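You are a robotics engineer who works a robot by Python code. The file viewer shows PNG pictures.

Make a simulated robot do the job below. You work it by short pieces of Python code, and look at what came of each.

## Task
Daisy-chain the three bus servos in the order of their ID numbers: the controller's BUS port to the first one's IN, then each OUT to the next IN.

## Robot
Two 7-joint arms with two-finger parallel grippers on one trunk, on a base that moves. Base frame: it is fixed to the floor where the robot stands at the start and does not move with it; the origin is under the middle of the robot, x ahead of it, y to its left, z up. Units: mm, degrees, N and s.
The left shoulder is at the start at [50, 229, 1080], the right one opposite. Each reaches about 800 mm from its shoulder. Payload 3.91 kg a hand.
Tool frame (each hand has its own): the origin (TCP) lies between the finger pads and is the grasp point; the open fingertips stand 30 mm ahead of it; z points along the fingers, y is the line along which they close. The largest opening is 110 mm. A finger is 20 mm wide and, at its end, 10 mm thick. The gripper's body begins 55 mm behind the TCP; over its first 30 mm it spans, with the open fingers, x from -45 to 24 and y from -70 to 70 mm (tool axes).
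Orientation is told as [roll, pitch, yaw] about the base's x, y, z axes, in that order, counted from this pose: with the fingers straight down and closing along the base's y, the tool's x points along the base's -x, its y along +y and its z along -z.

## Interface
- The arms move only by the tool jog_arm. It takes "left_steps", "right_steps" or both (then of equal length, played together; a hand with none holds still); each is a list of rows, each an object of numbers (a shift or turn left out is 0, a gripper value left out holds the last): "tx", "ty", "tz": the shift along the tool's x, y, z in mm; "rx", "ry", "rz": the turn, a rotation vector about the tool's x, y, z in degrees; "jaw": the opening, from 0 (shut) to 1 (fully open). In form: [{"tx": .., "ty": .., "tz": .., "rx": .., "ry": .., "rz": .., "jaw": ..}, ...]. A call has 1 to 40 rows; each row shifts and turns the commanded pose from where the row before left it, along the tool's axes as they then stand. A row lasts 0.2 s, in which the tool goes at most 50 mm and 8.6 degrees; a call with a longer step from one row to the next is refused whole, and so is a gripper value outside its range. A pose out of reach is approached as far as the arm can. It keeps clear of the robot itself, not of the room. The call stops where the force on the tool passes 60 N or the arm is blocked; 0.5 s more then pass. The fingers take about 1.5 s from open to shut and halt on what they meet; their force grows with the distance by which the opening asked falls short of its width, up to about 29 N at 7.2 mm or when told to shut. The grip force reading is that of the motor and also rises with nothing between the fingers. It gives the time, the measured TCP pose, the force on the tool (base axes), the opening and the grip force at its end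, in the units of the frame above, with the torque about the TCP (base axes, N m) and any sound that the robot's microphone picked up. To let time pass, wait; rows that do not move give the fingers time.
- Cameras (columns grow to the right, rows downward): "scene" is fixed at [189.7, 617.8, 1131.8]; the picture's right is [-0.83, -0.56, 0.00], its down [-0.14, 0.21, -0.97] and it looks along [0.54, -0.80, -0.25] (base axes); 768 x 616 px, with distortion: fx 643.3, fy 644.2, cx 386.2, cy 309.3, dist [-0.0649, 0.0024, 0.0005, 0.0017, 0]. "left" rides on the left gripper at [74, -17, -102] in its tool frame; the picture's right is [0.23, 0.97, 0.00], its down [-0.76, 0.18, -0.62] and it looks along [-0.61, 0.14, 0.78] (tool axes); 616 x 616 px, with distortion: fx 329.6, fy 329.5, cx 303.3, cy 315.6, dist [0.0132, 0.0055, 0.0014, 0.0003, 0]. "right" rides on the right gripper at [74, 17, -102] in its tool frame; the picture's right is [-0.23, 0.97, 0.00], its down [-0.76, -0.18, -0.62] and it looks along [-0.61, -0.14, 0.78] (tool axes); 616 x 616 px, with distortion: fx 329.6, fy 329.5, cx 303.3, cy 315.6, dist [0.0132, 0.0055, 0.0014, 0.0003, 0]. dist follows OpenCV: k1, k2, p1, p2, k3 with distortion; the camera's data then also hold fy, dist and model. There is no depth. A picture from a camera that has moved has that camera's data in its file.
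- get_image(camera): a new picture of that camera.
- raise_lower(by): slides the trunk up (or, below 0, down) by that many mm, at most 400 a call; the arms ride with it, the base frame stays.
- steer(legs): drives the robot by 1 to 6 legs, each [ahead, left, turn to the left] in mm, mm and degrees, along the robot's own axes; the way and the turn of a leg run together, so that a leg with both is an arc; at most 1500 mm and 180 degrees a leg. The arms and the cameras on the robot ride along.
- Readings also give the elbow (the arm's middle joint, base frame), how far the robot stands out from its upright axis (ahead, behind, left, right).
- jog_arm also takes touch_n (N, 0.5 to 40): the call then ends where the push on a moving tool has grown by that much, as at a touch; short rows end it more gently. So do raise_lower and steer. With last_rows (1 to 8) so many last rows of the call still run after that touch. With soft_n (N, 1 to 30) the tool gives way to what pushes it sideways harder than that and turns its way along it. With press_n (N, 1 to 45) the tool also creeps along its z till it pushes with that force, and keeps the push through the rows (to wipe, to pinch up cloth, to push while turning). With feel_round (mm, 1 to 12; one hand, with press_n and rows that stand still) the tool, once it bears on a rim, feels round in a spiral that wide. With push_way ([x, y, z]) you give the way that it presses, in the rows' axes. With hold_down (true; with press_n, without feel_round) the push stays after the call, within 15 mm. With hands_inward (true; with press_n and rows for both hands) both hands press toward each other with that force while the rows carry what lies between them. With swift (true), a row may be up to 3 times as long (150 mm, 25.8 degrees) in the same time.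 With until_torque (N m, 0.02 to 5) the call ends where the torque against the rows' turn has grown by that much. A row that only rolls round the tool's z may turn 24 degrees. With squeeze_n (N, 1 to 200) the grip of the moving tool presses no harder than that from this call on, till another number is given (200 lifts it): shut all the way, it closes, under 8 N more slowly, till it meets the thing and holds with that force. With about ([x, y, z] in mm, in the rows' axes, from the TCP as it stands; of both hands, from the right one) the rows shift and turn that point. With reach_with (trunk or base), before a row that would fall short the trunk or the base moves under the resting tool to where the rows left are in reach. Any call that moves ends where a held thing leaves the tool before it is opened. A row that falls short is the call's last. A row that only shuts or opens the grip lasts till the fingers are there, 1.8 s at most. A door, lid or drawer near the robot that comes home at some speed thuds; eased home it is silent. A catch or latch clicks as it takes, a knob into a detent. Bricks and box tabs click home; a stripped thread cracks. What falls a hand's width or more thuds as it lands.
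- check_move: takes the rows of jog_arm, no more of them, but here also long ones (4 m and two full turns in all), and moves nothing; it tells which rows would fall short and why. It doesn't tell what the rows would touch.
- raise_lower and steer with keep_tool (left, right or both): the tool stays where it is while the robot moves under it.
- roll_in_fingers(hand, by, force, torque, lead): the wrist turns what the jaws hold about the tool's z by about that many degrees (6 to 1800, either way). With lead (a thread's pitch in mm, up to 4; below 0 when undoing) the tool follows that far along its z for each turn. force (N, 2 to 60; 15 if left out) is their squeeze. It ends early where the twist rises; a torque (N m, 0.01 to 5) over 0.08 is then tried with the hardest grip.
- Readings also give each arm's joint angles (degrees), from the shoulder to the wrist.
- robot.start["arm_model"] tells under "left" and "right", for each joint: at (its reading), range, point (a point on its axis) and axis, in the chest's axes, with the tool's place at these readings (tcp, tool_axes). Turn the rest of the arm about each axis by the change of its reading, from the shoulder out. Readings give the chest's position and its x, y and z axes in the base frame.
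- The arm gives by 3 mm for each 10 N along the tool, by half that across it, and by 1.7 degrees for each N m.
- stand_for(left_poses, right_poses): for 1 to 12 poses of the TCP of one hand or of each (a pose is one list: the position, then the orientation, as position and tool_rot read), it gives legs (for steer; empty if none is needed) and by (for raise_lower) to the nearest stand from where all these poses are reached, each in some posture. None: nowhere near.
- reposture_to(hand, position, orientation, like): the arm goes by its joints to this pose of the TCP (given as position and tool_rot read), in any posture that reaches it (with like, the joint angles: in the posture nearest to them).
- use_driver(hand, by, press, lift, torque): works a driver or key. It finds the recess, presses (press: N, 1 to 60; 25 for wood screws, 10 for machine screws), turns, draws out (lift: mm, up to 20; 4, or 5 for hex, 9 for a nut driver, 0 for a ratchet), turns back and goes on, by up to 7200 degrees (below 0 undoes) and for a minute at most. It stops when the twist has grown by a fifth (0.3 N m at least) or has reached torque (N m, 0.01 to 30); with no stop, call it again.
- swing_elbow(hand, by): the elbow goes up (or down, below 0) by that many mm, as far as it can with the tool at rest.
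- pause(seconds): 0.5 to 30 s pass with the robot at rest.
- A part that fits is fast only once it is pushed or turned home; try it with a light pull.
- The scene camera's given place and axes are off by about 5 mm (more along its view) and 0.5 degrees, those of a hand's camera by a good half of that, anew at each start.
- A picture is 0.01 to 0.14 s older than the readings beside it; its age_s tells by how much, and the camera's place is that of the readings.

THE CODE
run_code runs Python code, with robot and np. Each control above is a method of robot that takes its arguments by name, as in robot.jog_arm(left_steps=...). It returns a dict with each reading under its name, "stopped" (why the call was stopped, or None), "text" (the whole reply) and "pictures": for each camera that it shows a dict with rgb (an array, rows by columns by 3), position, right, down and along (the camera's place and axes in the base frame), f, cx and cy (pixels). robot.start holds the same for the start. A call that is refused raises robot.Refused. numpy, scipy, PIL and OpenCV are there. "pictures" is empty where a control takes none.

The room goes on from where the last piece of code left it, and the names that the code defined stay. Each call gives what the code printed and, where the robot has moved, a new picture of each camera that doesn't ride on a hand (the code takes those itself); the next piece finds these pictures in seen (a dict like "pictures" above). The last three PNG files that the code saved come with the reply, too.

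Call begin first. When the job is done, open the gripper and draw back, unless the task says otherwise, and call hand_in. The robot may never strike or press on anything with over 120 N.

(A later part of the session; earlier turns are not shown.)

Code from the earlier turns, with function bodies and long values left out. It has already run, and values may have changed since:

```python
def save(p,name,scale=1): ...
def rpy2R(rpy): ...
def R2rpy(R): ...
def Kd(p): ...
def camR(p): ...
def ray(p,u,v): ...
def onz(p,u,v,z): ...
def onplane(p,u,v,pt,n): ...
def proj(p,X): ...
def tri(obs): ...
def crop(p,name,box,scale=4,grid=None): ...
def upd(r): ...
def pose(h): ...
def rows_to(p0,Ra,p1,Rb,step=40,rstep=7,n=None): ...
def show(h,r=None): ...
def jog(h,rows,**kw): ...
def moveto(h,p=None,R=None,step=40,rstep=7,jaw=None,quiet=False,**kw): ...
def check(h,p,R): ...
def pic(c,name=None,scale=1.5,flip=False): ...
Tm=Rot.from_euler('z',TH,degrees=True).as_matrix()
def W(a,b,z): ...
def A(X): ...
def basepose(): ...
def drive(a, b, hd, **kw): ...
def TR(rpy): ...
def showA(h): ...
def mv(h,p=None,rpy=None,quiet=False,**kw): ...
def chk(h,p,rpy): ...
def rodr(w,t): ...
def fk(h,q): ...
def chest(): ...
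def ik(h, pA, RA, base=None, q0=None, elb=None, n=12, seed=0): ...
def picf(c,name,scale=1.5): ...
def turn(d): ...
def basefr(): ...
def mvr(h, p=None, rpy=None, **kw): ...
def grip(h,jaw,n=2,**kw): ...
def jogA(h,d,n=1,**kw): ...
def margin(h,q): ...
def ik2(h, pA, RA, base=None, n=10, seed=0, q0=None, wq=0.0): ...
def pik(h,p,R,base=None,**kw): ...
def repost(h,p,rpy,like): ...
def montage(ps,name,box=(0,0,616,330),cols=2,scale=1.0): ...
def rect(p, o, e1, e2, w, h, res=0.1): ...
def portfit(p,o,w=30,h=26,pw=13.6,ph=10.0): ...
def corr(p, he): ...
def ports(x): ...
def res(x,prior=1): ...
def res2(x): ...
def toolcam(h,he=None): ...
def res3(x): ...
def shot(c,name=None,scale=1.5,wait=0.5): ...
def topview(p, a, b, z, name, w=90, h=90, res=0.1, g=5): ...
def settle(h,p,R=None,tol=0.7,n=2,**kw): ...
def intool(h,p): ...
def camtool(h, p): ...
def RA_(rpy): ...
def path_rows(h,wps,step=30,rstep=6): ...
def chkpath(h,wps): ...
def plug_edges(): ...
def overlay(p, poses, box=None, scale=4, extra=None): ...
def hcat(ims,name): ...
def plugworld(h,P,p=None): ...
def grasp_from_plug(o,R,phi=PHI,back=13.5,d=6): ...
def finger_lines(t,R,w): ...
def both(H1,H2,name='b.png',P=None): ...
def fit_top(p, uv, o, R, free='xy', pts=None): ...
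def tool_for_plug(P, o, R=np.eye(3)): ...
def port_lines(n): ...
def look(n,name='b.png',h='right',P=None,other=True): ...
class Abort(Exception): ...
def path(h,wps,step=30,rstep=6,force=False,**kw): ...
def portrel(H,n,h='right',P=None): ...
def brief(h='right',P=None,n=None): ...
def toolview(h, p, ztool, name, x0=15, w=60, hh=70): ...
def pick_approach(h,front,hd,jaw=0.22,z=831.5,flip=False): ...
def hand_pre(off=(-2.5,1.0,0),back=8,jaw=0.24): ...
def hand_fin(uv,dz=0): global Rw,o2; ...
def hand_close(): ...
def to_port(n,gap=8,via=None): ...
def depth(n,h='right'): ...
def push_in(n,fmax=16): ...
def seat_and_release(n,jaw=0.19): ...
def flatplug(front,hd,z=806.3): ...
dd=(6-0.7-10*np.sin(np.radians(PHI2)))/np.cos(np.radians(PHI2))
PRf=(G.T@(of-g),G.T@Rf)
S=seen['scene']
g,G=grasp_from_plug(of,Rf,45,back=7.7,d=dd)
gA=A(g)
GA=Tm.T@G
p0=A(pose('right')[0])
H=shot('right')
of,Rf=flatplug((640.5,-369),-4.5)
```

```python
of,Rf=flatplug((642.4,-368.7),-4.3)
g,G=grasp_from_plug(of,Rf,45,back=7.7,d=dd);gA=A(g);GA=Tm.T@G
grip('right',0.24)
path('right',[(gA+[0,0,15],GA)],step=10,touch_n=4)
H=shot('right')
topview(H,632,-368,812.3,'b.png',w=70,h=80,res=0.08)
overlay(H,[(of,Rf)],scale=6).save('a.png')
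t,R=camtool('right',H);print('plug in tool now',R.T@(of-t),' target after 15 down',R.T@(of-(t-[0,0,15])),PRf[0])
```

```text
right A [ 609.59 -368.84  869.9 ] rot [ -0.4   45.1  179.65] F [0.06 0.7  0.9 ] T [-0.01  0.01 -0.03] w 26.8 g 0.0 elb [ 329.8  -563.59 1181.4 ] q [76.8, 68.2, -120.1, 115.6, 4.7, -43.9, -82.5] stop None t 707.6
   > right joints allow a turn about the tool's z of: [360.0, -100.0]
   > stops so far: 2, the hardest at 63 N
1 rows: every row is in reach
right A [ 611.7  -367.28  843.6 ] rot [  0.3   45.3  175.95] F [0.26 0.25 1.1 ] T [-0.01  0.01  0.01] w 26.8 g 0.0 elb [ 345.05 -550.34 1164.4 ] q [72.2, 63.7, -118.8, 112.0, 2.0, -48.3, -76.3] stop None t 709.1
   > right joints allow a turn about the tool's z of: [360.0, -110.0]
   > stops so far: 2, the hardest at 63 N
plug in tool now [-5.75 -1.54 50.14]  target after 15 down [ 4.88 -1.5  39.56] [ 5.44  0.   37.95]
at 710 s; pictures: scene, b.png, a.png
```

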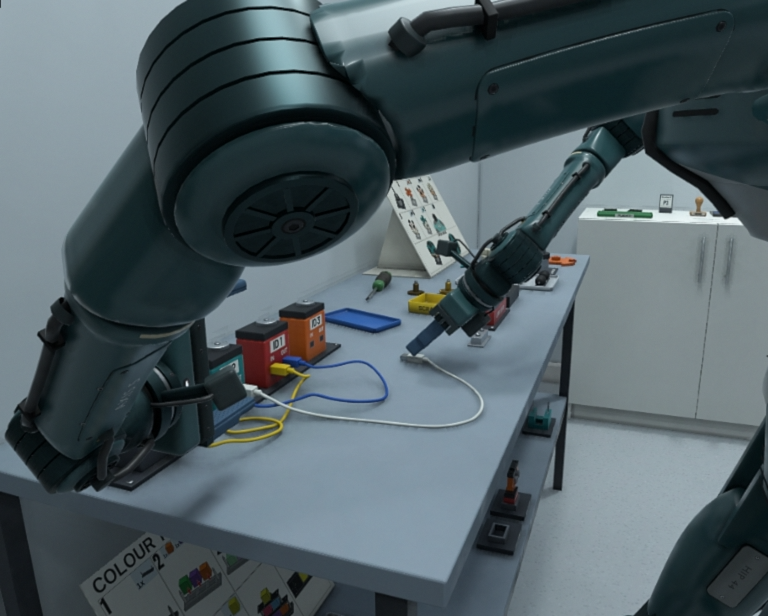

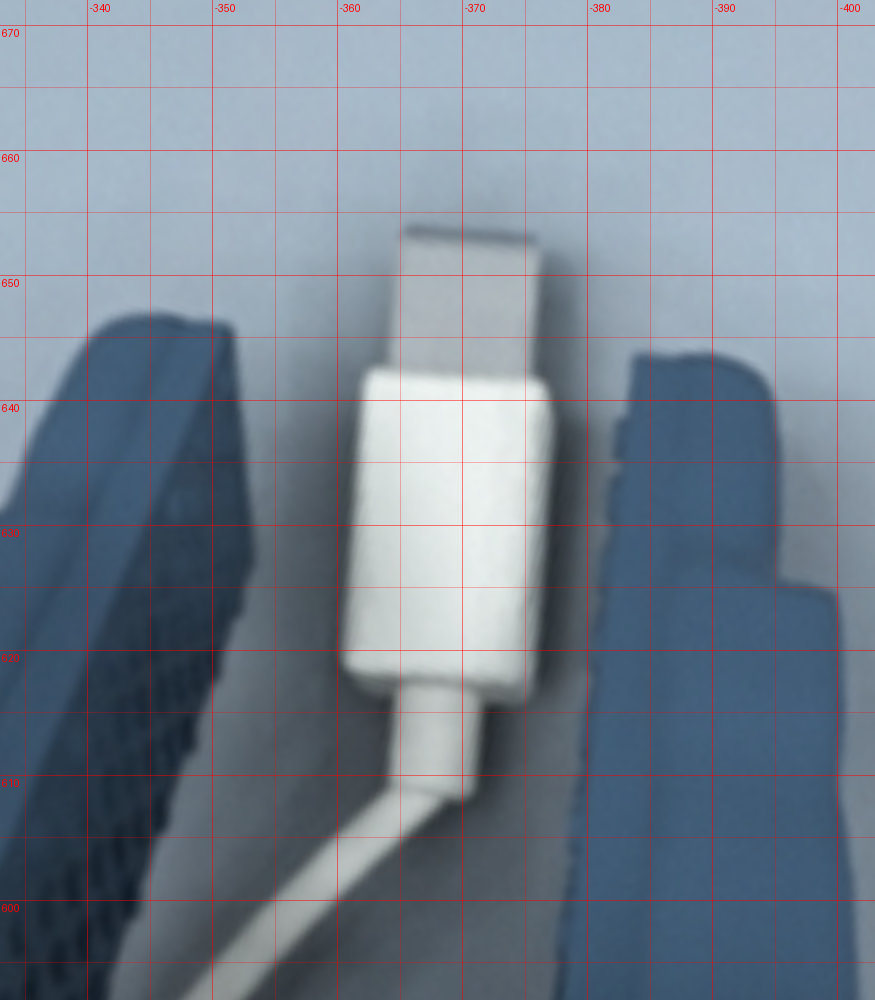

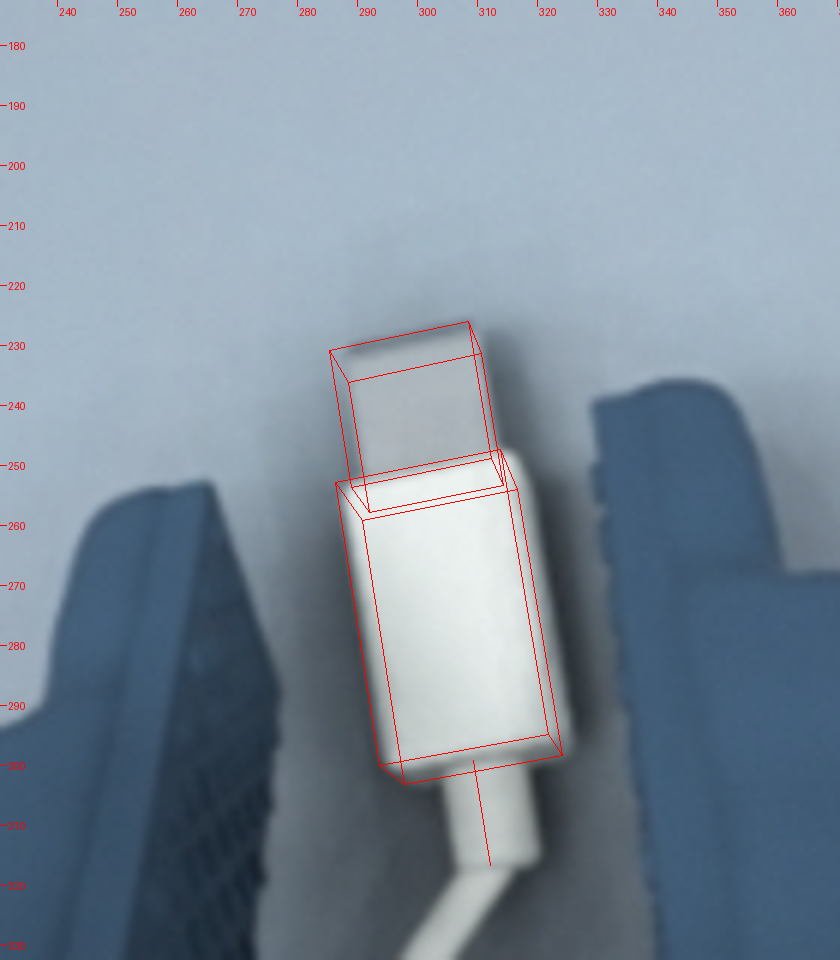

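```python
jogA('right',[0.4,0.4,-9],2,touch_n=3);showA('right')
r=jogA('right',[0,0,-9],9,touch_n=2.5);showA('right')
H=shot('right')
overlay(H,[(of,Rf)],scale=6).save('a.png')
```

```text
right A [ 611.36 -366.99  834.8 ] rot [  0.2   45.1  175.85] F [0.41 0.01 0.3 ] T [-0.   -0.01  0.  ] w 26.8 g 0.0 elb [ 348.54 -548.18 1162.5 ] q [70.8, 62.7, -118.6, 110.7, 0.8, -48.0, -75.0] stop None t 710.4
   > right joints allow a turn about the tool's z of: [360.0, -110.0]
   > stops so far: 2, the hardest at 63 N
right A [ 611.45 -366.19  827.6 ] rot [  0.2   45.1  175.85] F [0.94 0.09 0.3 ] T [ 0.03 -0.02  0.  ] w 26.8 g 0.1 elb [ 349.12 -544.82 1155.6 ] q [69.6, 62.0, -118.4, 109.5, -0.4, -47.7, -74.0] stop stopped in row 9 (right hand): the force on the tool changed by as much as was asked; the commanded pose now lies on the row's line, as far along as the tool got t 713.1
   > right joints allow a turn about the tool's z of: [360.0, -120.0]
   > stops so far: 2, the hardest at 63 N
   > stopped in row 9 (right hand): the force on the tool changed by as much as was asked; the commanded pose now lies on the row's line, as far along as the tool got
at 714 s; pictures: scene, a.png
```

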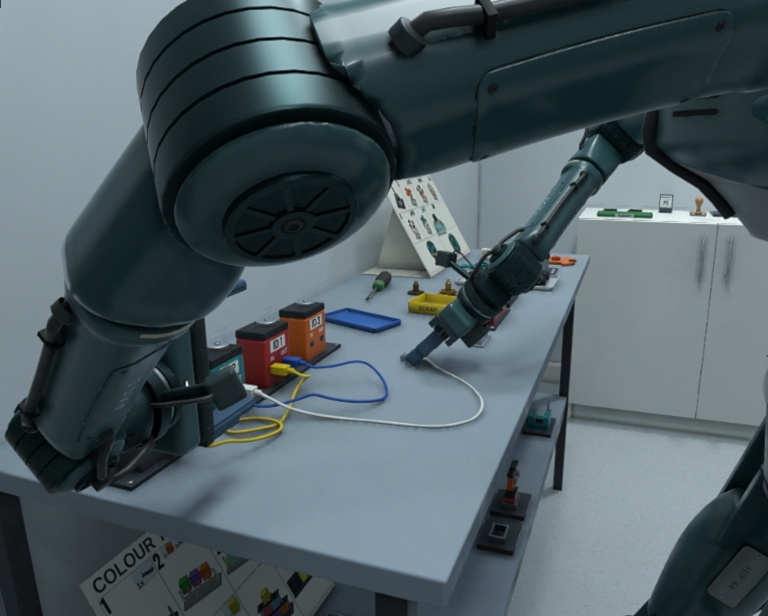

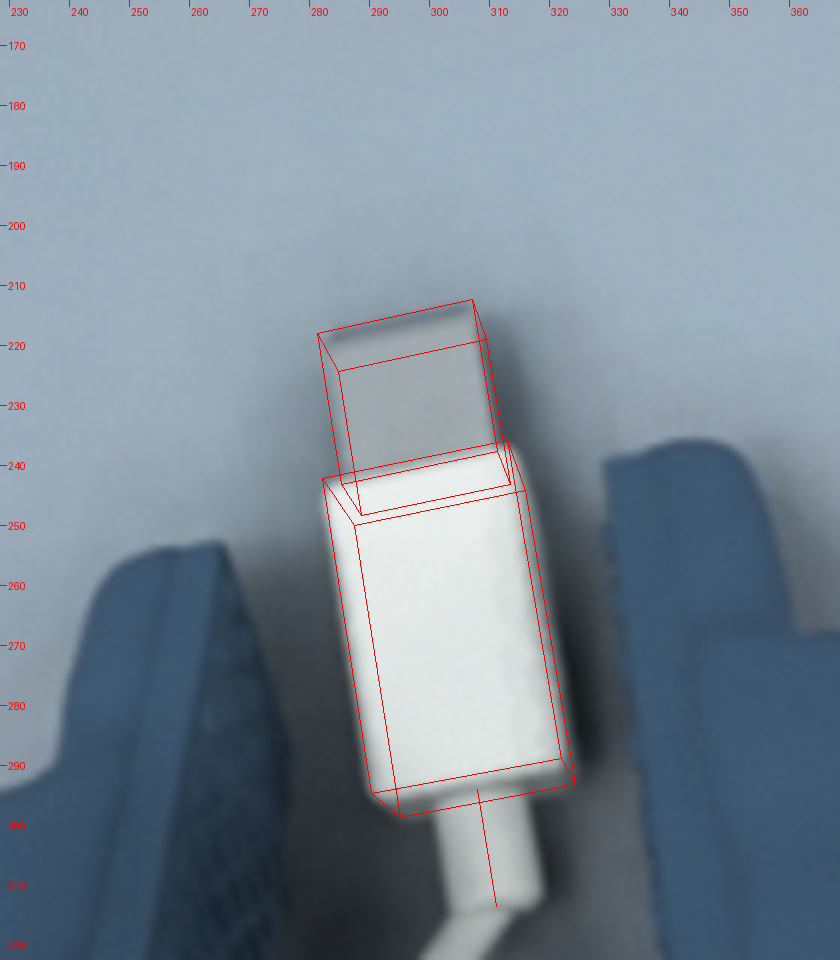

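```python
jogA('right',[0,0,0.3],1)
grip('right',0.0)
PR=(PRf[0]+PRf[1]@[-0.4,0,0.4],PRf[1])
H=shot('right');im1=overlay(H,[plugworld('right',PR,H)],scale=4)
jogA('right',[0,0,30],4);showA('right')
H=shot('right');im2=overlay(H,[plugworld('right',PR,H)],scale=4)
hcat([im1,im2],'a.png')
```

```text
right A [ 611.72 -366.77  827.6 ] rot [  0.2   45.1  175.85] F [ 0.07 -0.12 -0.5 ] T [-0.02 -0.01 -0.01] w 14.0 g 28.9 elb [ 350.43 -546.67 1155.  ] q [69.6, 62.1, -118.4, 109.4, -0.3, -47.6, -74.1] stop None t 715.1
   > right joints allow a turn about the tool's z of: [360.0, -120.0]
   > stops so far: 2, the hardest at 63 N
right A [ 611.88 -367.84  858.8 ] rot [  0.2   45.1  175.85] F [ 0.35 -0.7  -0.5 ] T [-0.01  0.01 -0.03] w 14.0 g 28.9 elb [ 340.64 -554.23 1172.2 ] q [73.6, 65.2, -118.1, 114.2, 4.3, -48.9, -78.7] stop None t 716.8
   > right joints allow a turn about the tool's z of: [360.0, -110.0]
   > stops so far: 2, the hardest at 63 N
at 717 s; pictures: scene, a.png
```

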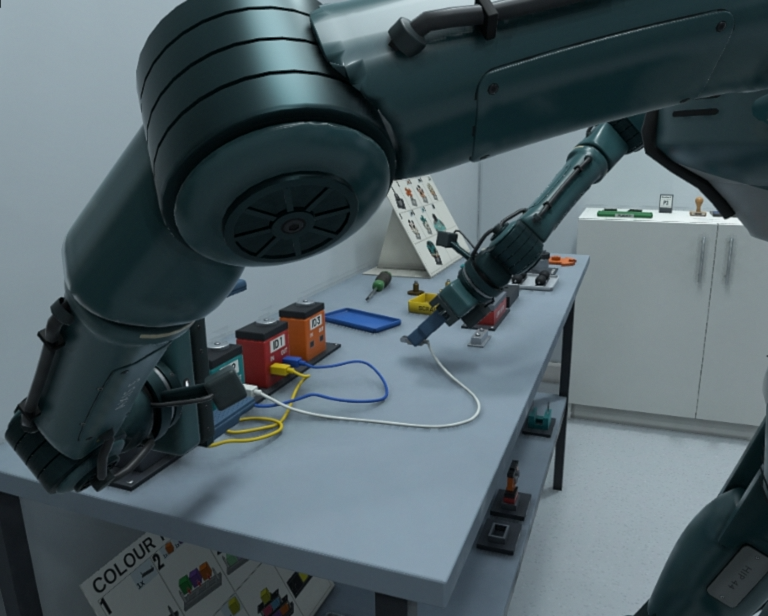

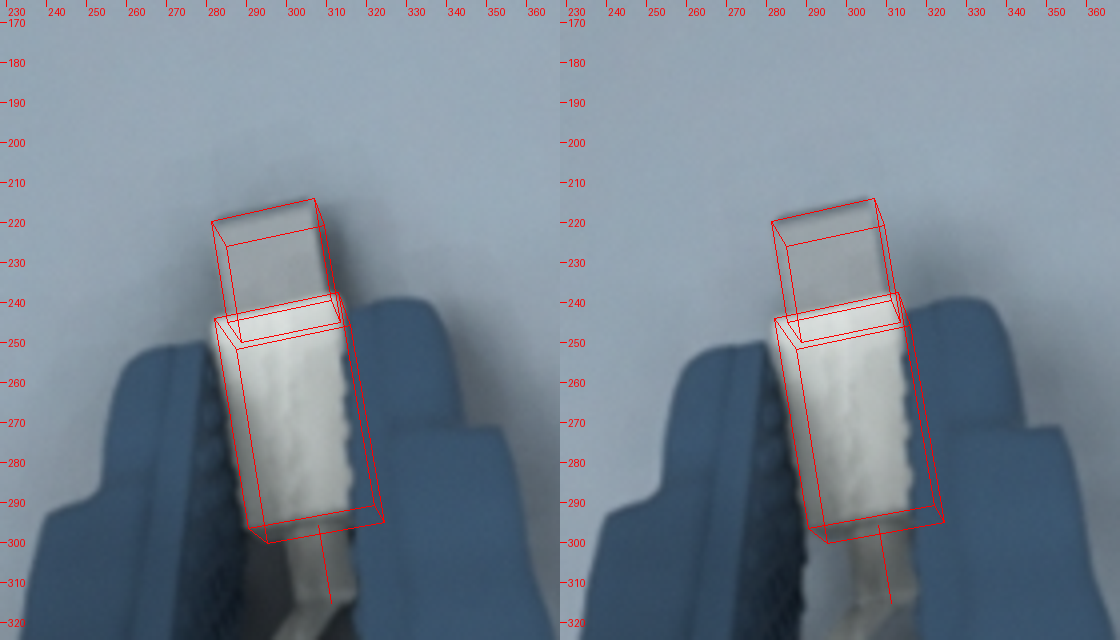

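```python
H1,H2=to_port('in3')
```

```text
4 rows: every row is in reach
right A [ 721.47 -306.42  852.8 ] rot [  -0.1    44.9  -179.95] F [ 0.41  0.01 -0.2 ] T [0. 0. 0.] w 14.0 g 28.7 elb [ 425.7  -488.78 1163.7 ] q [76.7, 45.8, -115.9, 92.4, 18.4, -41.0, -85.9] stop None t 723.8
   > right joints allow a turn about the tool's z of: [360.0, -110.0]
   > stops so far: 2, the hardest at 63 N
1 rows: every row is in reach
right A [ 731.66 -311.59  854.  ] rot [  -0.1    44.9  -179.95] F [-0.28 -0.76 -0.2 ] T [ 0.03 -0.01  0.01] w 14.0 g 29.3 elb [ 428.74 -488.98 1161.2 ] q [77.3, 44.9, -116.1, 89.9, 20.1, -39.3, -87.2] stop None t 724.9
   > right joints allow a turn about the tool's z of: [360.0, -110.0]
   > stops so far: 2, the hardest at 63 N
tip by camera pose [-8.17 -1.35  1.36]
port seen [0.  1.1 0.6] 0.96 port - tip [ 8.17  2.45 -0.76] plug axis [ 1.  0. -0.] wide [-0.  1.  0.]
at 725 s; pictures: scene, b.png
```

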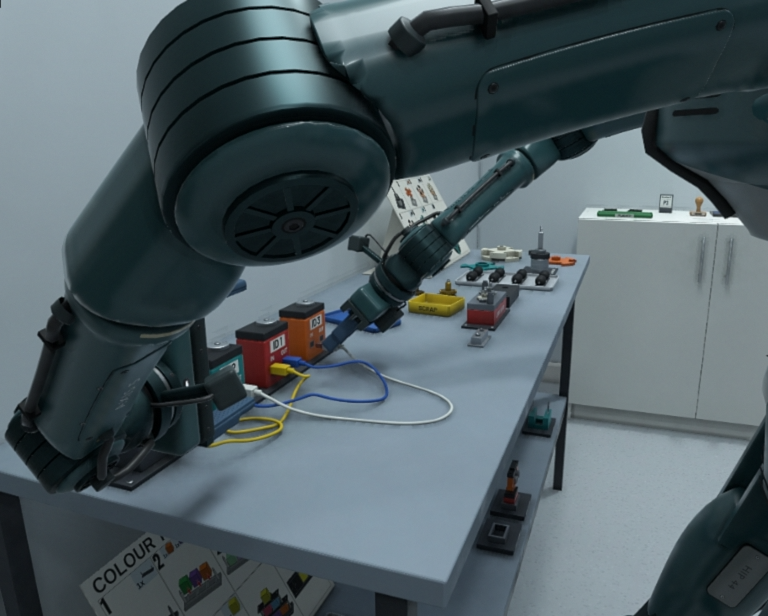

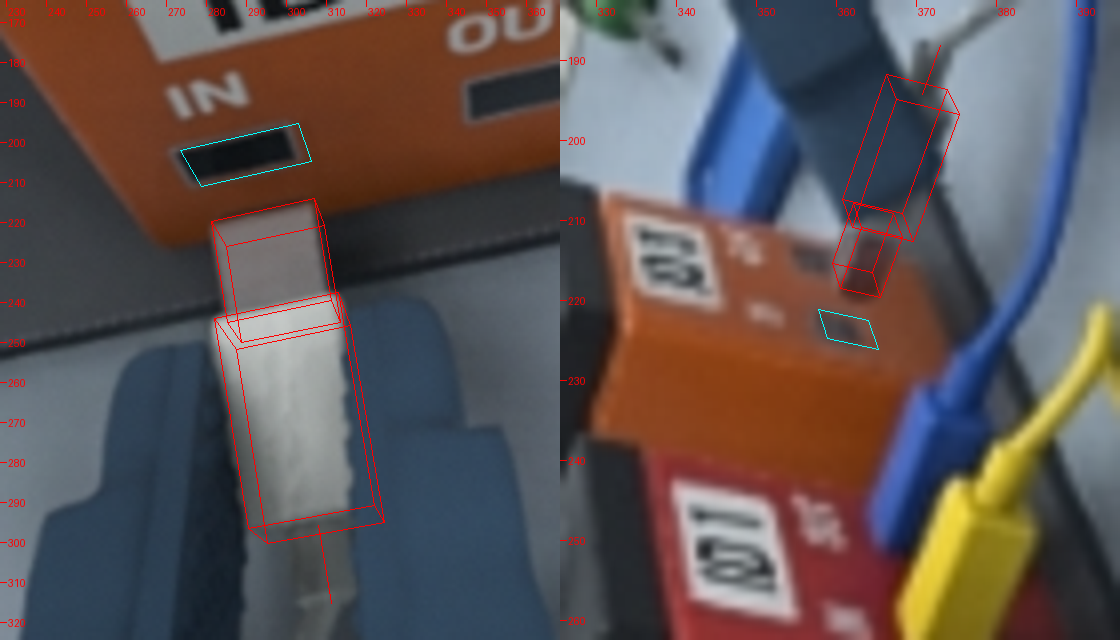

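```python
jogA('right',[4.5,2.3,-0.7],3)
H1,H2=look('in3');d=portrel(H1,'in3')
```

```text
tip by camera pose [-5.2   1.7   1.55]
port seen [ 0.   2.3 -1.9] 0.94 port - tip [ 5.2   0.6  -3.45] plug axis [ 1.  0. -0.] wide [-0.  1.  0.]
at 727 s; pictures: scene, b.png
```

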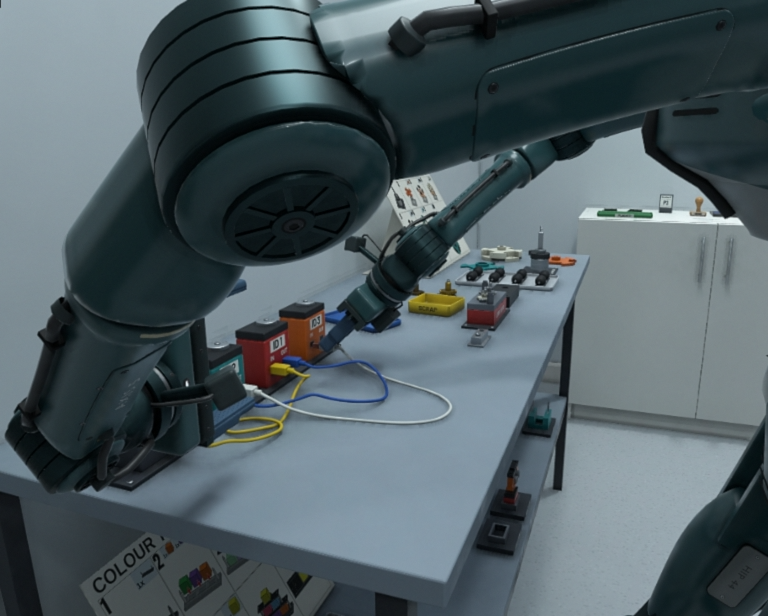

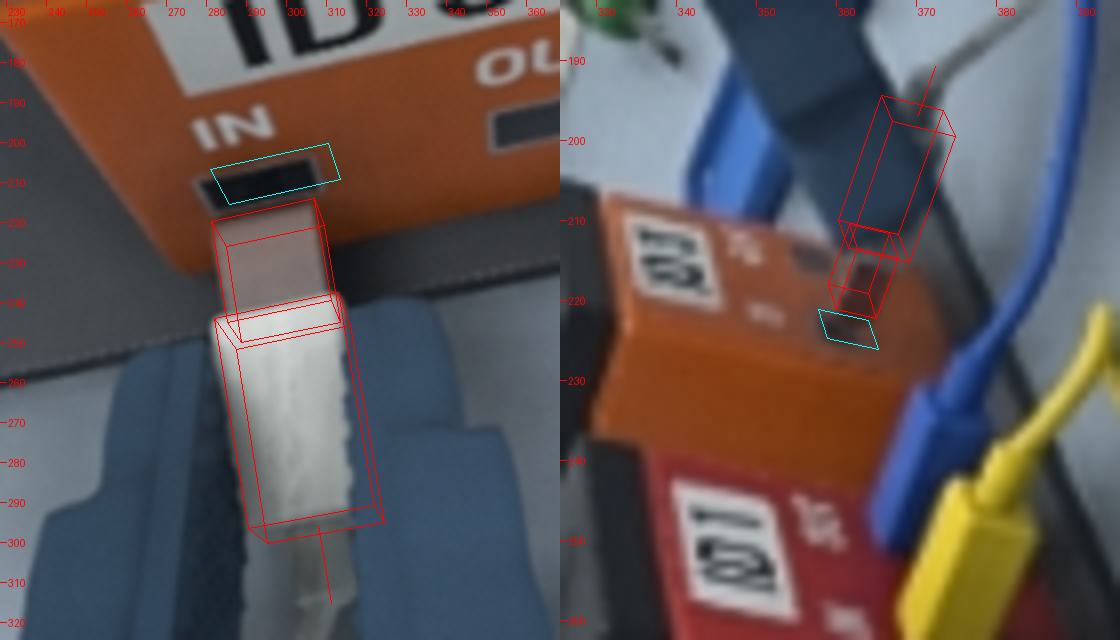

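```python
jogA('right',[0.5,0.3,0],1);brief(n='in3')
ok=push_in('in3');print(ok)
H1,H2=look('in3')
```

```text
tip [-2.79  0.96 -0.46] F [-0.75 -0.13 -0.2 ] T [ 0.   -0.03 -0.01] w 14.0 []
tip [-0.6   0.16 -0.06] F [-0.94 -0.09 -0.1 ] T [ 0.05 -0.   -0.03] w 14.0 []
tip [0.74 1.57 0.44] F [-0.38 -0.32 -0.4 ] T [-0.   -0.01 -0.02] w 14.0 []
tip [2.57 0.55 1.14] F [-2.01 -0.25  2.3 ] T [ 0.01 -0.02  0.01] w 14.0 []
tip [4.31 1.3  0.74] F [-4.24 -0.54  1.6 ] T [0.01 0.01 0.01] w 14.0 []
tip [5.19 0.19 0.44] F [-3.22 -0.58  1.6 ] T [ 0.    0.   -0.03] w 14.0 []
tip [6.28 0.44 0.04] F [-4.96 -0.58  1.8 ] T [-0.02  0.06 -0.02] w 14.0 []
tip [6.61 0.98 0.94] F [-6.16 -2.15  2.2 ] T [-0.03  0.09 -0.09] w 14.0 []
tip [ 9.12  0.9  -0.04] F [-9.41 -1.58  2.6 ] T [-0.01  0.13 -0.04] w 14.0 []
tip [10.78  2.25  0.76] F [-8.85 -1.82  1.9 ] T [-0.03  0.1  -0.05] w 14.0 []
tip [12.8   1.34  0.36] F [-9.68 -1.42  5.4 ] T [ 0.    0.05 -0.02] w 14.0 ['heard: snap']
tip [12.9   1.32  0.36] F [-12.53  -0.85   5.4 ] T [-0.05  0.13 -0.04] w 14.0 []
True
tip by camera pose [11.75  1.    1.55]
at 735 s; pictures: scene, b.png
```

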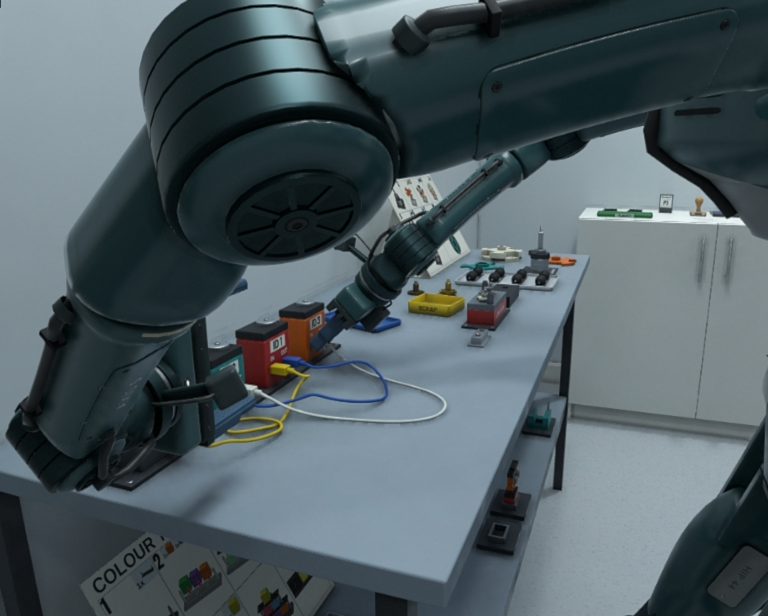

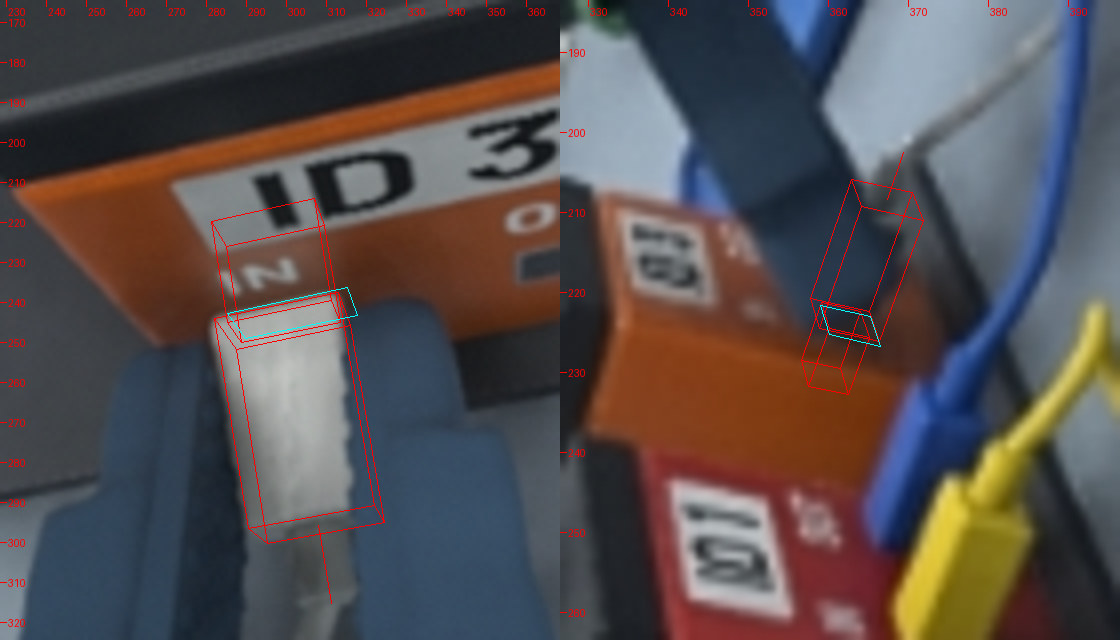

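```python
H=seat_and_release('in3')
```

```text
tip [12.76  1.34  0.26] F [-12.2   -1.65   4.4 ] T [ 0.01  0.12 -0.06] w 14.0 []
tip [12.86  1.39  0.16] F [-15.98  -0.66   5.9 ] T [-0.03  0.18 -0.04] w 14.0 []
tip [12.86  1.39  0.16] F [-11.59  -0.35   2.2 ] T [-0.04  0.08 -0.03] w 14.0 []
tip [12.9   1.24  0.36] F [-4.75 -0.53  0.5 ] T [-0.06  0.1   0.  ] w 14.0 []
tip [12.88  1.34  0.42] F [ 1.13 -0.88 -0.1 ] T [-0.01  0.08  0.  ] w 14.0 []
tip [12.88  1.34  0.42] F [ 0.   0.  -1.2] T [-0.    0.03 -0.03] w 14.0 []
tip [12.76  1.19  0.32] F [ 1.45  0.48 -0.1 ] T [-0.01  0.02  0.01] w 14.0 []
tip [12.84  1.27  0.47] F [ 2.49  0.96 -0.4 ] T [ 0.01 -0.01  0.03] w 14.0 []
tip [12.84  1.27  0.47] F [ 2.34  0.78 -0.2 ] T [-0.01 -0.03  0.04] w 14.0 []
right A [ 752.12 -308.91  854.  ] rot [ -0.1   45.2  179.85] F [ 0.4 -0.5 -0.2] T [ 0.03 -0.02  0.02] w 21.0 g 0.0 elb [ 437.45 -476.86 1159.1 ] q [77.5, 42.2, -115.9, 85.0, 22.8, -37.2, -89.0] stop None t 743.5
   > right joints allow a turn about the tool's z of: [360.0, -110.0]
   > stops so far: 2, the hardest at 63 N
right A [ 716.34 -309.01  888.5 ] rot [ -0.1   45.2  179.85] F [ 0.42 -0.41  0.  ] T [-0.01  0.02  0.01] w 21.0 g 0.1 elb [ 414.24 -503.86 1183.1 ] q [81.4, 49.0, -115.9, 98.5, 22.5, -43.9, -89.3] stop None t 745.0
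   > right joints allow a turn about the tool's z of: [360.0, -110.0]
   > stops so far: 2, the hardest at 63 N
at 745 s; pictures: scene, b.png
```

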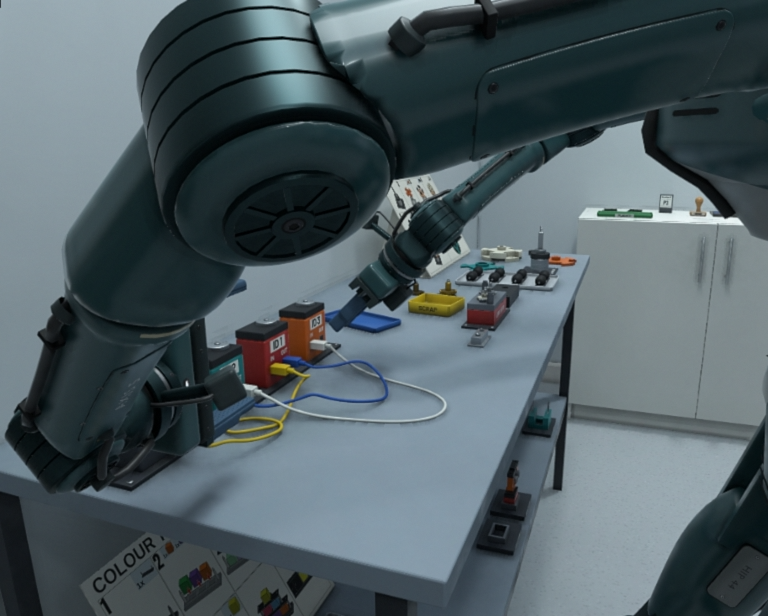

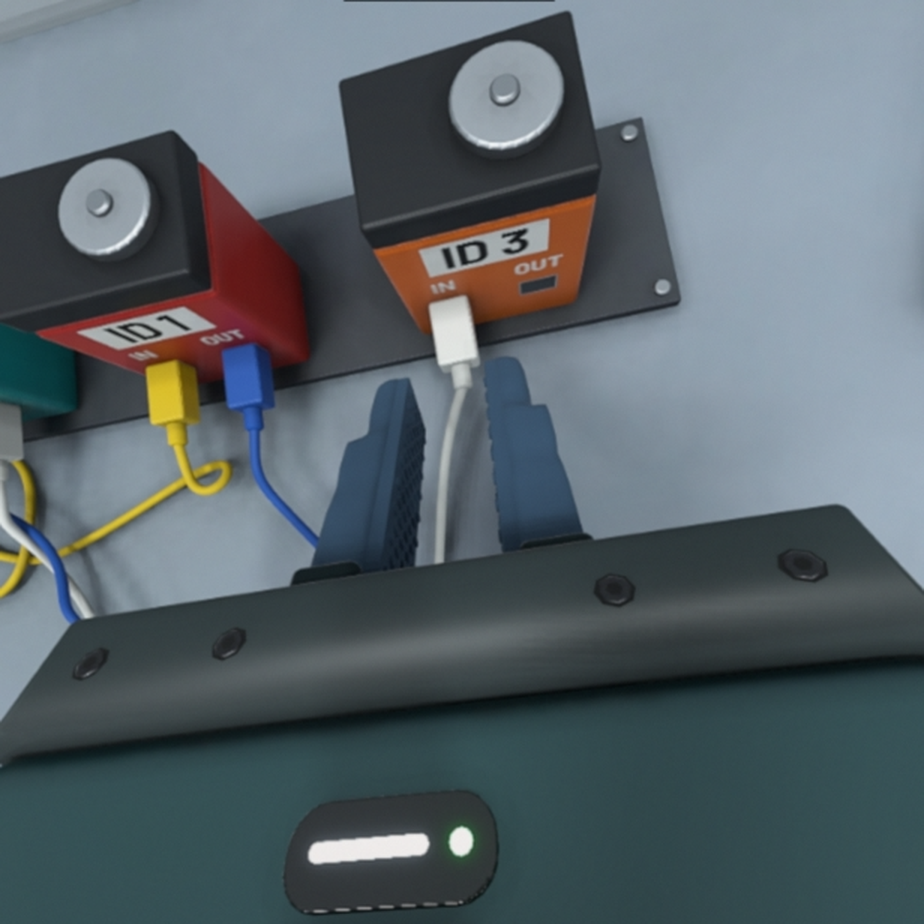

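```python
path('left',[((676,90,1010),(-90,0,0)),((640,130,1060),(-40,0,70)),((600,170,1080),(0,0,110))],step=35,rstep=7)
path('right',[((660,-290,980),None),((540,-180,1000),None)],step=35)
grip('right',0.9)
H=shot('right','a.png')
topview(H,680,-170,802,'b.png',w=520,h=300,res=0.45,g=25)
```

```text
20 rows: every row is in reach
left A [ 599.52  168.68 1079.1 ] rot [  0.1    0.   110.15] F [ 0.44 -0.31  0.1 ] T [ 0.04  0.03 -0.01] w 110.0 g 0.0 elb [ 404.56  385.64 1332.5 ] q [121.4, 46.1, -121.8, 105.9, -71.1, 77.0, -18.2] stop None t 750.5
   > left joints allow a turn about the tool's z of: [150.0, -200.0]
   > stops so far: 2, the hardest at 63 N
7 rows: every row is in reach
right A [ 540.63 -179.59 1001.  ] rot [ -0.2   45.2  179.85] F [-0.11  0.85  1.2 ] T [0.03 0.01 0.  ] w 21.0 g 0.0 elb [ 451.3  -466.46 1208.1 ] q [88.3, 40.1, -111.6, 140.4, 27.6, -89.4, -71.6] stop None t 752.8
   > right joints allow a turn about the tool's z of: [330.0, -130.0]
   > stops so far: 2, the hardest at 63 N
right A [ 540.82 -179.64 1001.4 ] rot [ -0.2   45.2  179.75] F [ 0.7  -0.06 -0.2 ] T [-0.01  0.    0.02] w 99.2 g 0.1 elb [ 451.3  -466.46 1208.1 ] q [88.3, 40.1, -111.5, 140.3, 27.7, -89.3, -71.7] stop None t 754.5
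   > right joints allow a turn about the tool's z of: [330.0, -130.0]
   > stops so far: 2, the hardest at 63 N
at 755 s; pictures: scene, a.png, b.png
```

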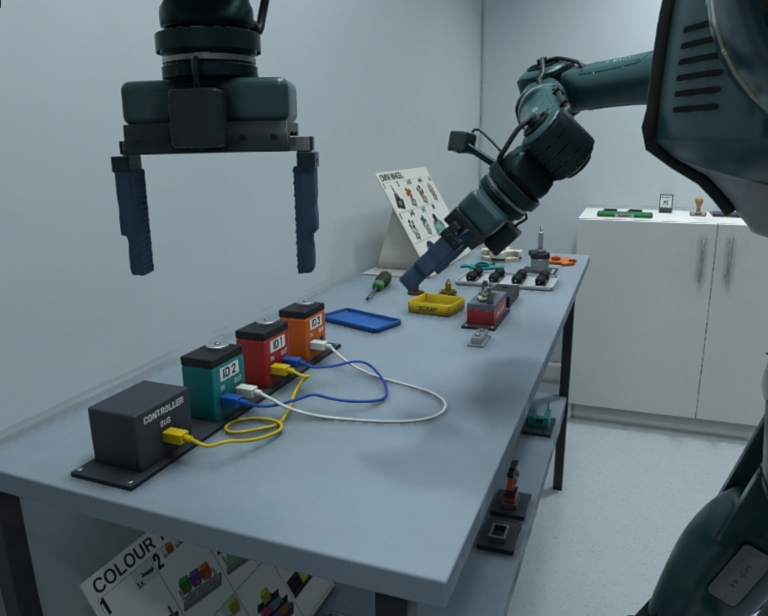

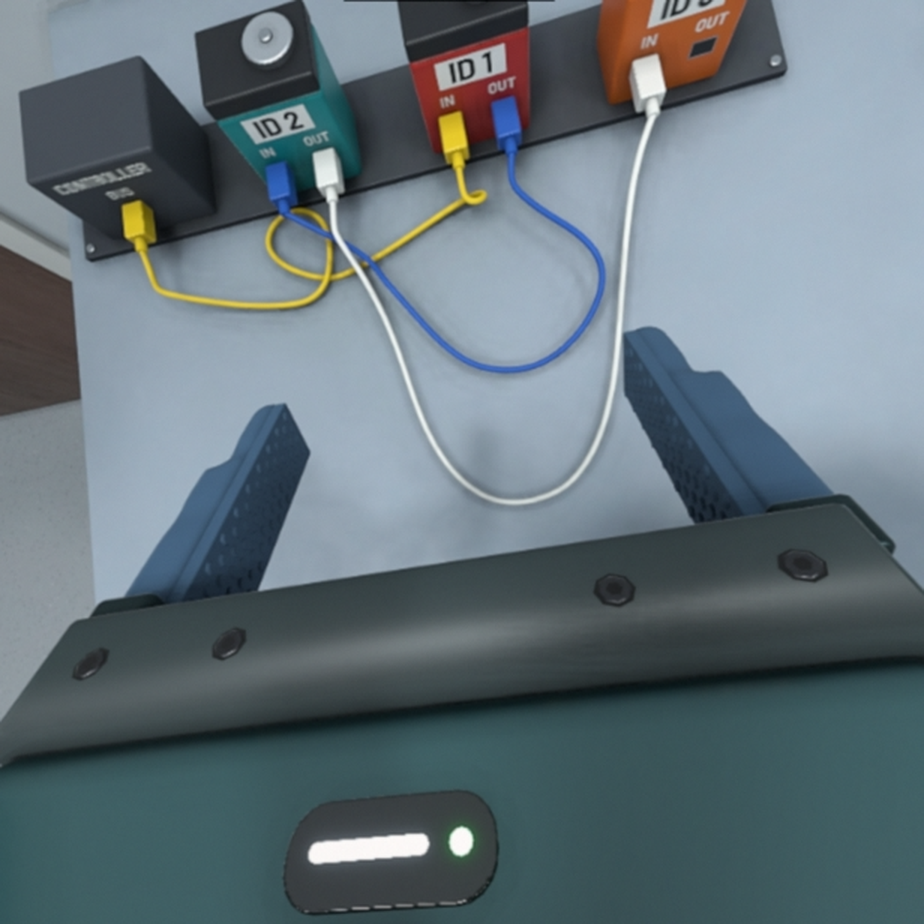

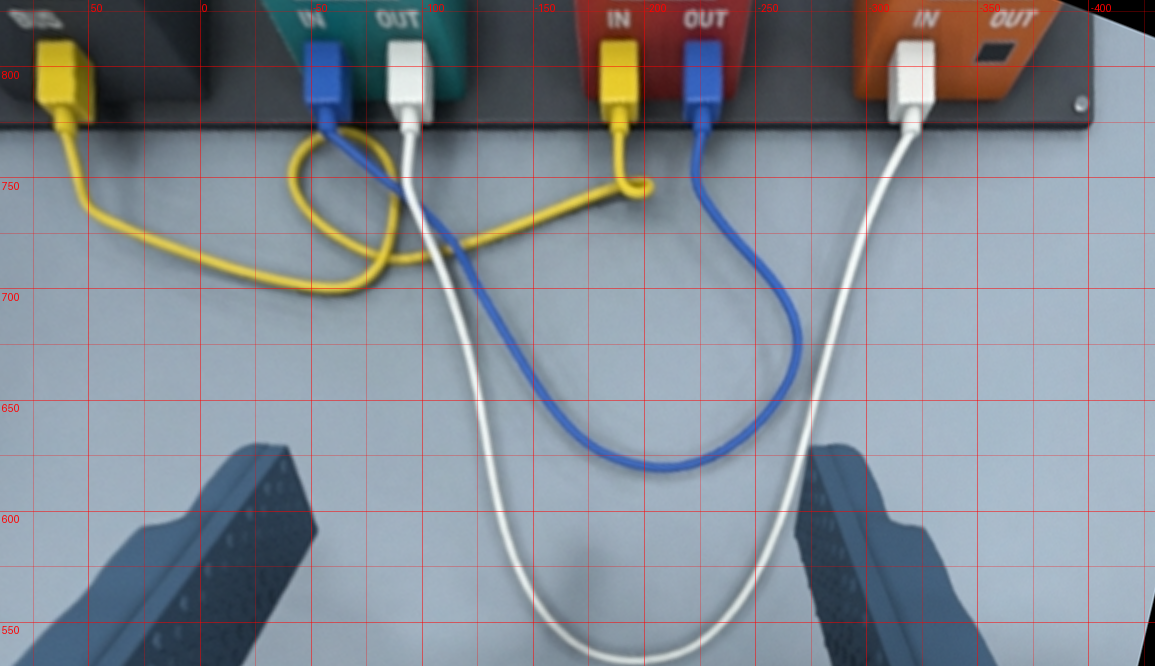

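```python
grip('right',0.0)
for yaw_path in ([(0,20,120),(0,0,60),(0,0,0)],):
    wps=[((600,-215,980),yaw_path[0]),((640,-220,960),yaw_path[1]),((660,-225,940),yaw_path[2]),((660,-225,833),None),((725,-295,833),None),((725,-295,900),None),((580,-200,900),None),((580,-200,833),None),((730,-425,833),None)]
    chkpath('right',wps)
print(robot.start['arm_model']['right'])
```

```text
right A [ 540.82 -179.64 1001.4 ] rot [ -0.2   45.2  179.75] F [ 0.4 -0.5  0.4] T [ 0.    0.01 -0.02] w 0.3 g 21.4 elb [ 451.3  -466.46 1208.1 ] q [88.3, 40.1, -111.5, 140.3, 27.7, -89.3, -71.7] stop None t 757.0
   > right joints allow a turn about the tool's z of: [330.0, -130.0]
   > stops so far: 2, the hardest at 63 N
22 rows: every row is in reach
{'at': [125.38, 48.94, -82.76, 104.27, -56.41, 115.16, -115.41], 'range': [[-66.0, 170.0], [-23.0, 147.0], [-147.0, 147.0], [2.0, 144.0], [-164.0, 164.0], [-115.0, 115.0], [-172.0, 172.0]], 'point': [[50.0, -164.6, 0.0], [50.0, -229.0, 0.0], [99.8, -299.1, 35.4], [226.7, -449.7, 128.6], [277.0, -382.7, 179.5], [356.2, -215.9, 266.3], [356.3, -215.9, 211.3]], 'axis': [[0.0, -1.0, 0.0], [0.579, 0.0, -0.8153], [0.5355, -0.7541, 0.3803], [-0.6519, -0.0828, 0.7538], [0.3883, 0.8174, 0.4256], [-0.9033, 0.4291, -0.0001], [0.0003, 0.0004, -1.0]], 'slides': [False, False, False, False, False, False, False], 'tcp': [356.3, -215.8, 76.3], 'tool_axes': [[-1.0, 0.0, -0.0003], [0.0, 1.0, 0.0004], [0.0003, 0.0004, -1.0]]}
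at 757 s; pictures: scene
```

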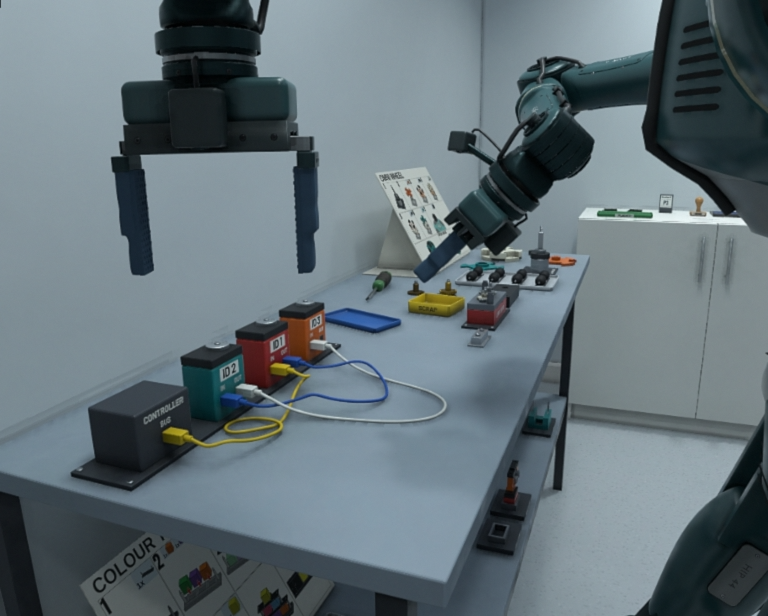

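```python
path('right',[((600,-215,980),(0,20,120)),((640,-220,960),(0,0,60)),((660,-220,930),(0,0,0)),((660,-220,870),None)],step=30,rstep=7)
H=shot('right','a.png')
```

```text
26 rows: every row is in reach
right A [ 659.36 -219.88  869.2 ] rot [-0.2   0.2  -0.05] F [-0.76  0.28 -0.1 ] T [-0.03  0.01  0.04] w 0.3 g 21.8 elb [ 449.76 -430.24 1109.  ] q [64.5, 32.1, -80.6, 81.3, 69.3, -82.6, 48.8] stop None t 763.5
   > right joints allow a turn about the tool's z of: [130.0, -220.0]
   > stops so far: 2, the hardest at 63 N
at 764 s; pictures: scene, a.png
```

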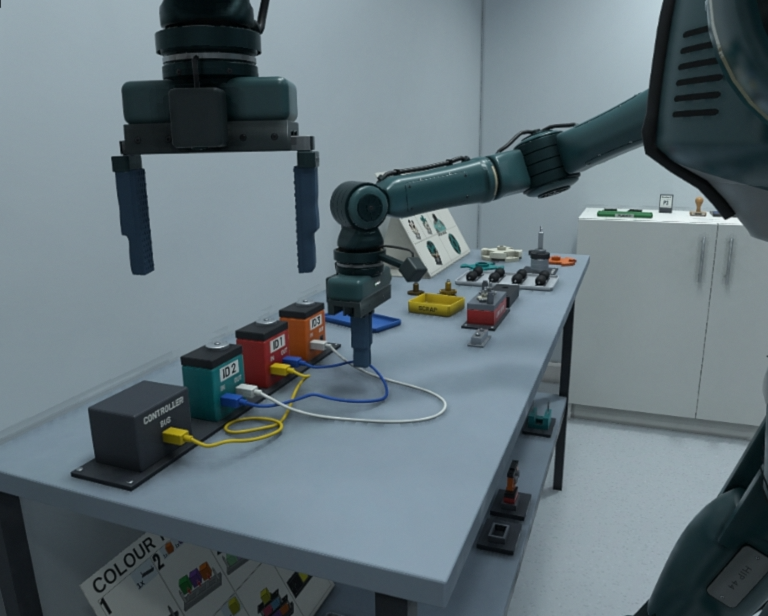

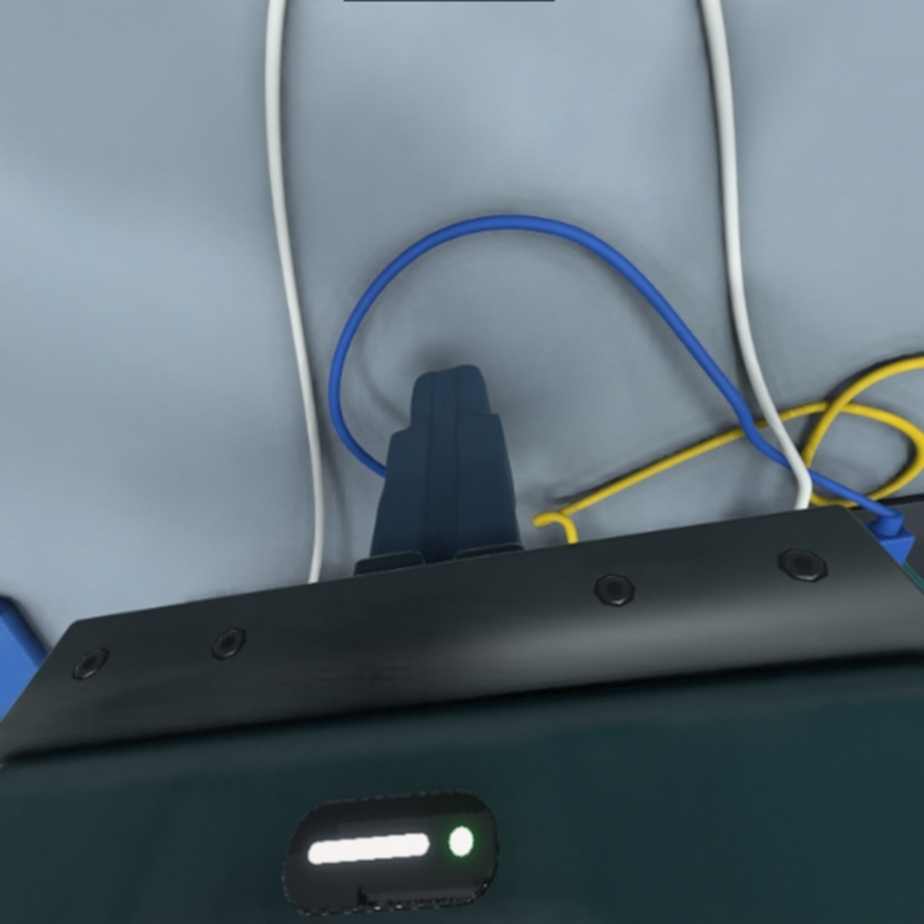

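```python
jogA('right',[0,0,-32],4,touch_n=4);showA('right')
jogA('right',[0,0,-10],10,touch_n=2.5);showA('right')
jogA('right',[0,0,0.9],1);showA('right')
r=jogA('right',[25,-45,0],8,touch_n=2.5);showA('right')
H=shot('right','a.png')
```

```text
right A [ 659.1  -220.95  838.1 ] rot [-0.2   0.1  -0.05] F [ 0.61 -0.45 -0.7 ] T [-0.03  0.02  0.02] w 0.3 g 20.9 elb [ 448.94 -421.93 1093.9 ] q [61.7, 30.6, -81.3, 77.7, 67.3, -79.1, 47.4] stop None t 765.7
   > right joints allow a turn about the tool's z of: [130.0, -220.0]
   > stops so far: 2, the hardest at 63 N
right A [ 659.65 -219.95  828.8 ] rot [-0.2   0.1  -0.05] F [-0.85 -0.11  0.7 ] T [-0.   -0.01  0.01] w 0.3 g 21.6 elb [ 445.63 -418.99 1089.9 ] q [61.0, 30.1, -81.4, 76.7, 66.9, -78.3, 47.0] stop stopped in row 10 (right hand): the force on the tool changed by as much as was asked; the commanded pose now lies on the row's line, as far along as the tool got t 768.3
   > right joints allow a turn about the tool's z of: [130.0, -220.0]
   > stops so far: 2, the hardest at 63 N
   > stopped in row 10 (right hand): the force on the tool changed by as much as was asked; the commanded pose now lies on the row's line, as far along as the tool got
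right A [ 660.   -219.31  829.9 ] rot [-0.2   0.1  -0.05] F [-0.29 -0.34 -0.3 ] T [-0.01  0.04  0.  ] w 0.3 g 21.8 elb [ 446.14 -421.17 1087.7 ] q [61.0, 30.2, -81.4, 76.8, 66.9, -78.4, 47.1] stop None t 768.8
   > right joints allow a turn about the tool's z of: [130.0, -220.0]
   > stops so far: 2, the hardest at 63 N
right A [ 684.92 -265.76  830.6 ] rot [-0.1   0.1  -0.05] F [ 0.5  0.4 -0.7] T [-0.   -0.02  0.01] w 0.3 g 21.3 elb [ 441.62 -432.53 1094.1 ] q [61.6, 32.1, -79.6, 70.2, 68.9, -77.3, 38.3] stop None t 771.3
   > right joints allow a turn about the tool's z of: [140.0, -210.0]
   > stops so far: 2, the hardest at 63 N
at 772 s; pictures: scene, a.png
```

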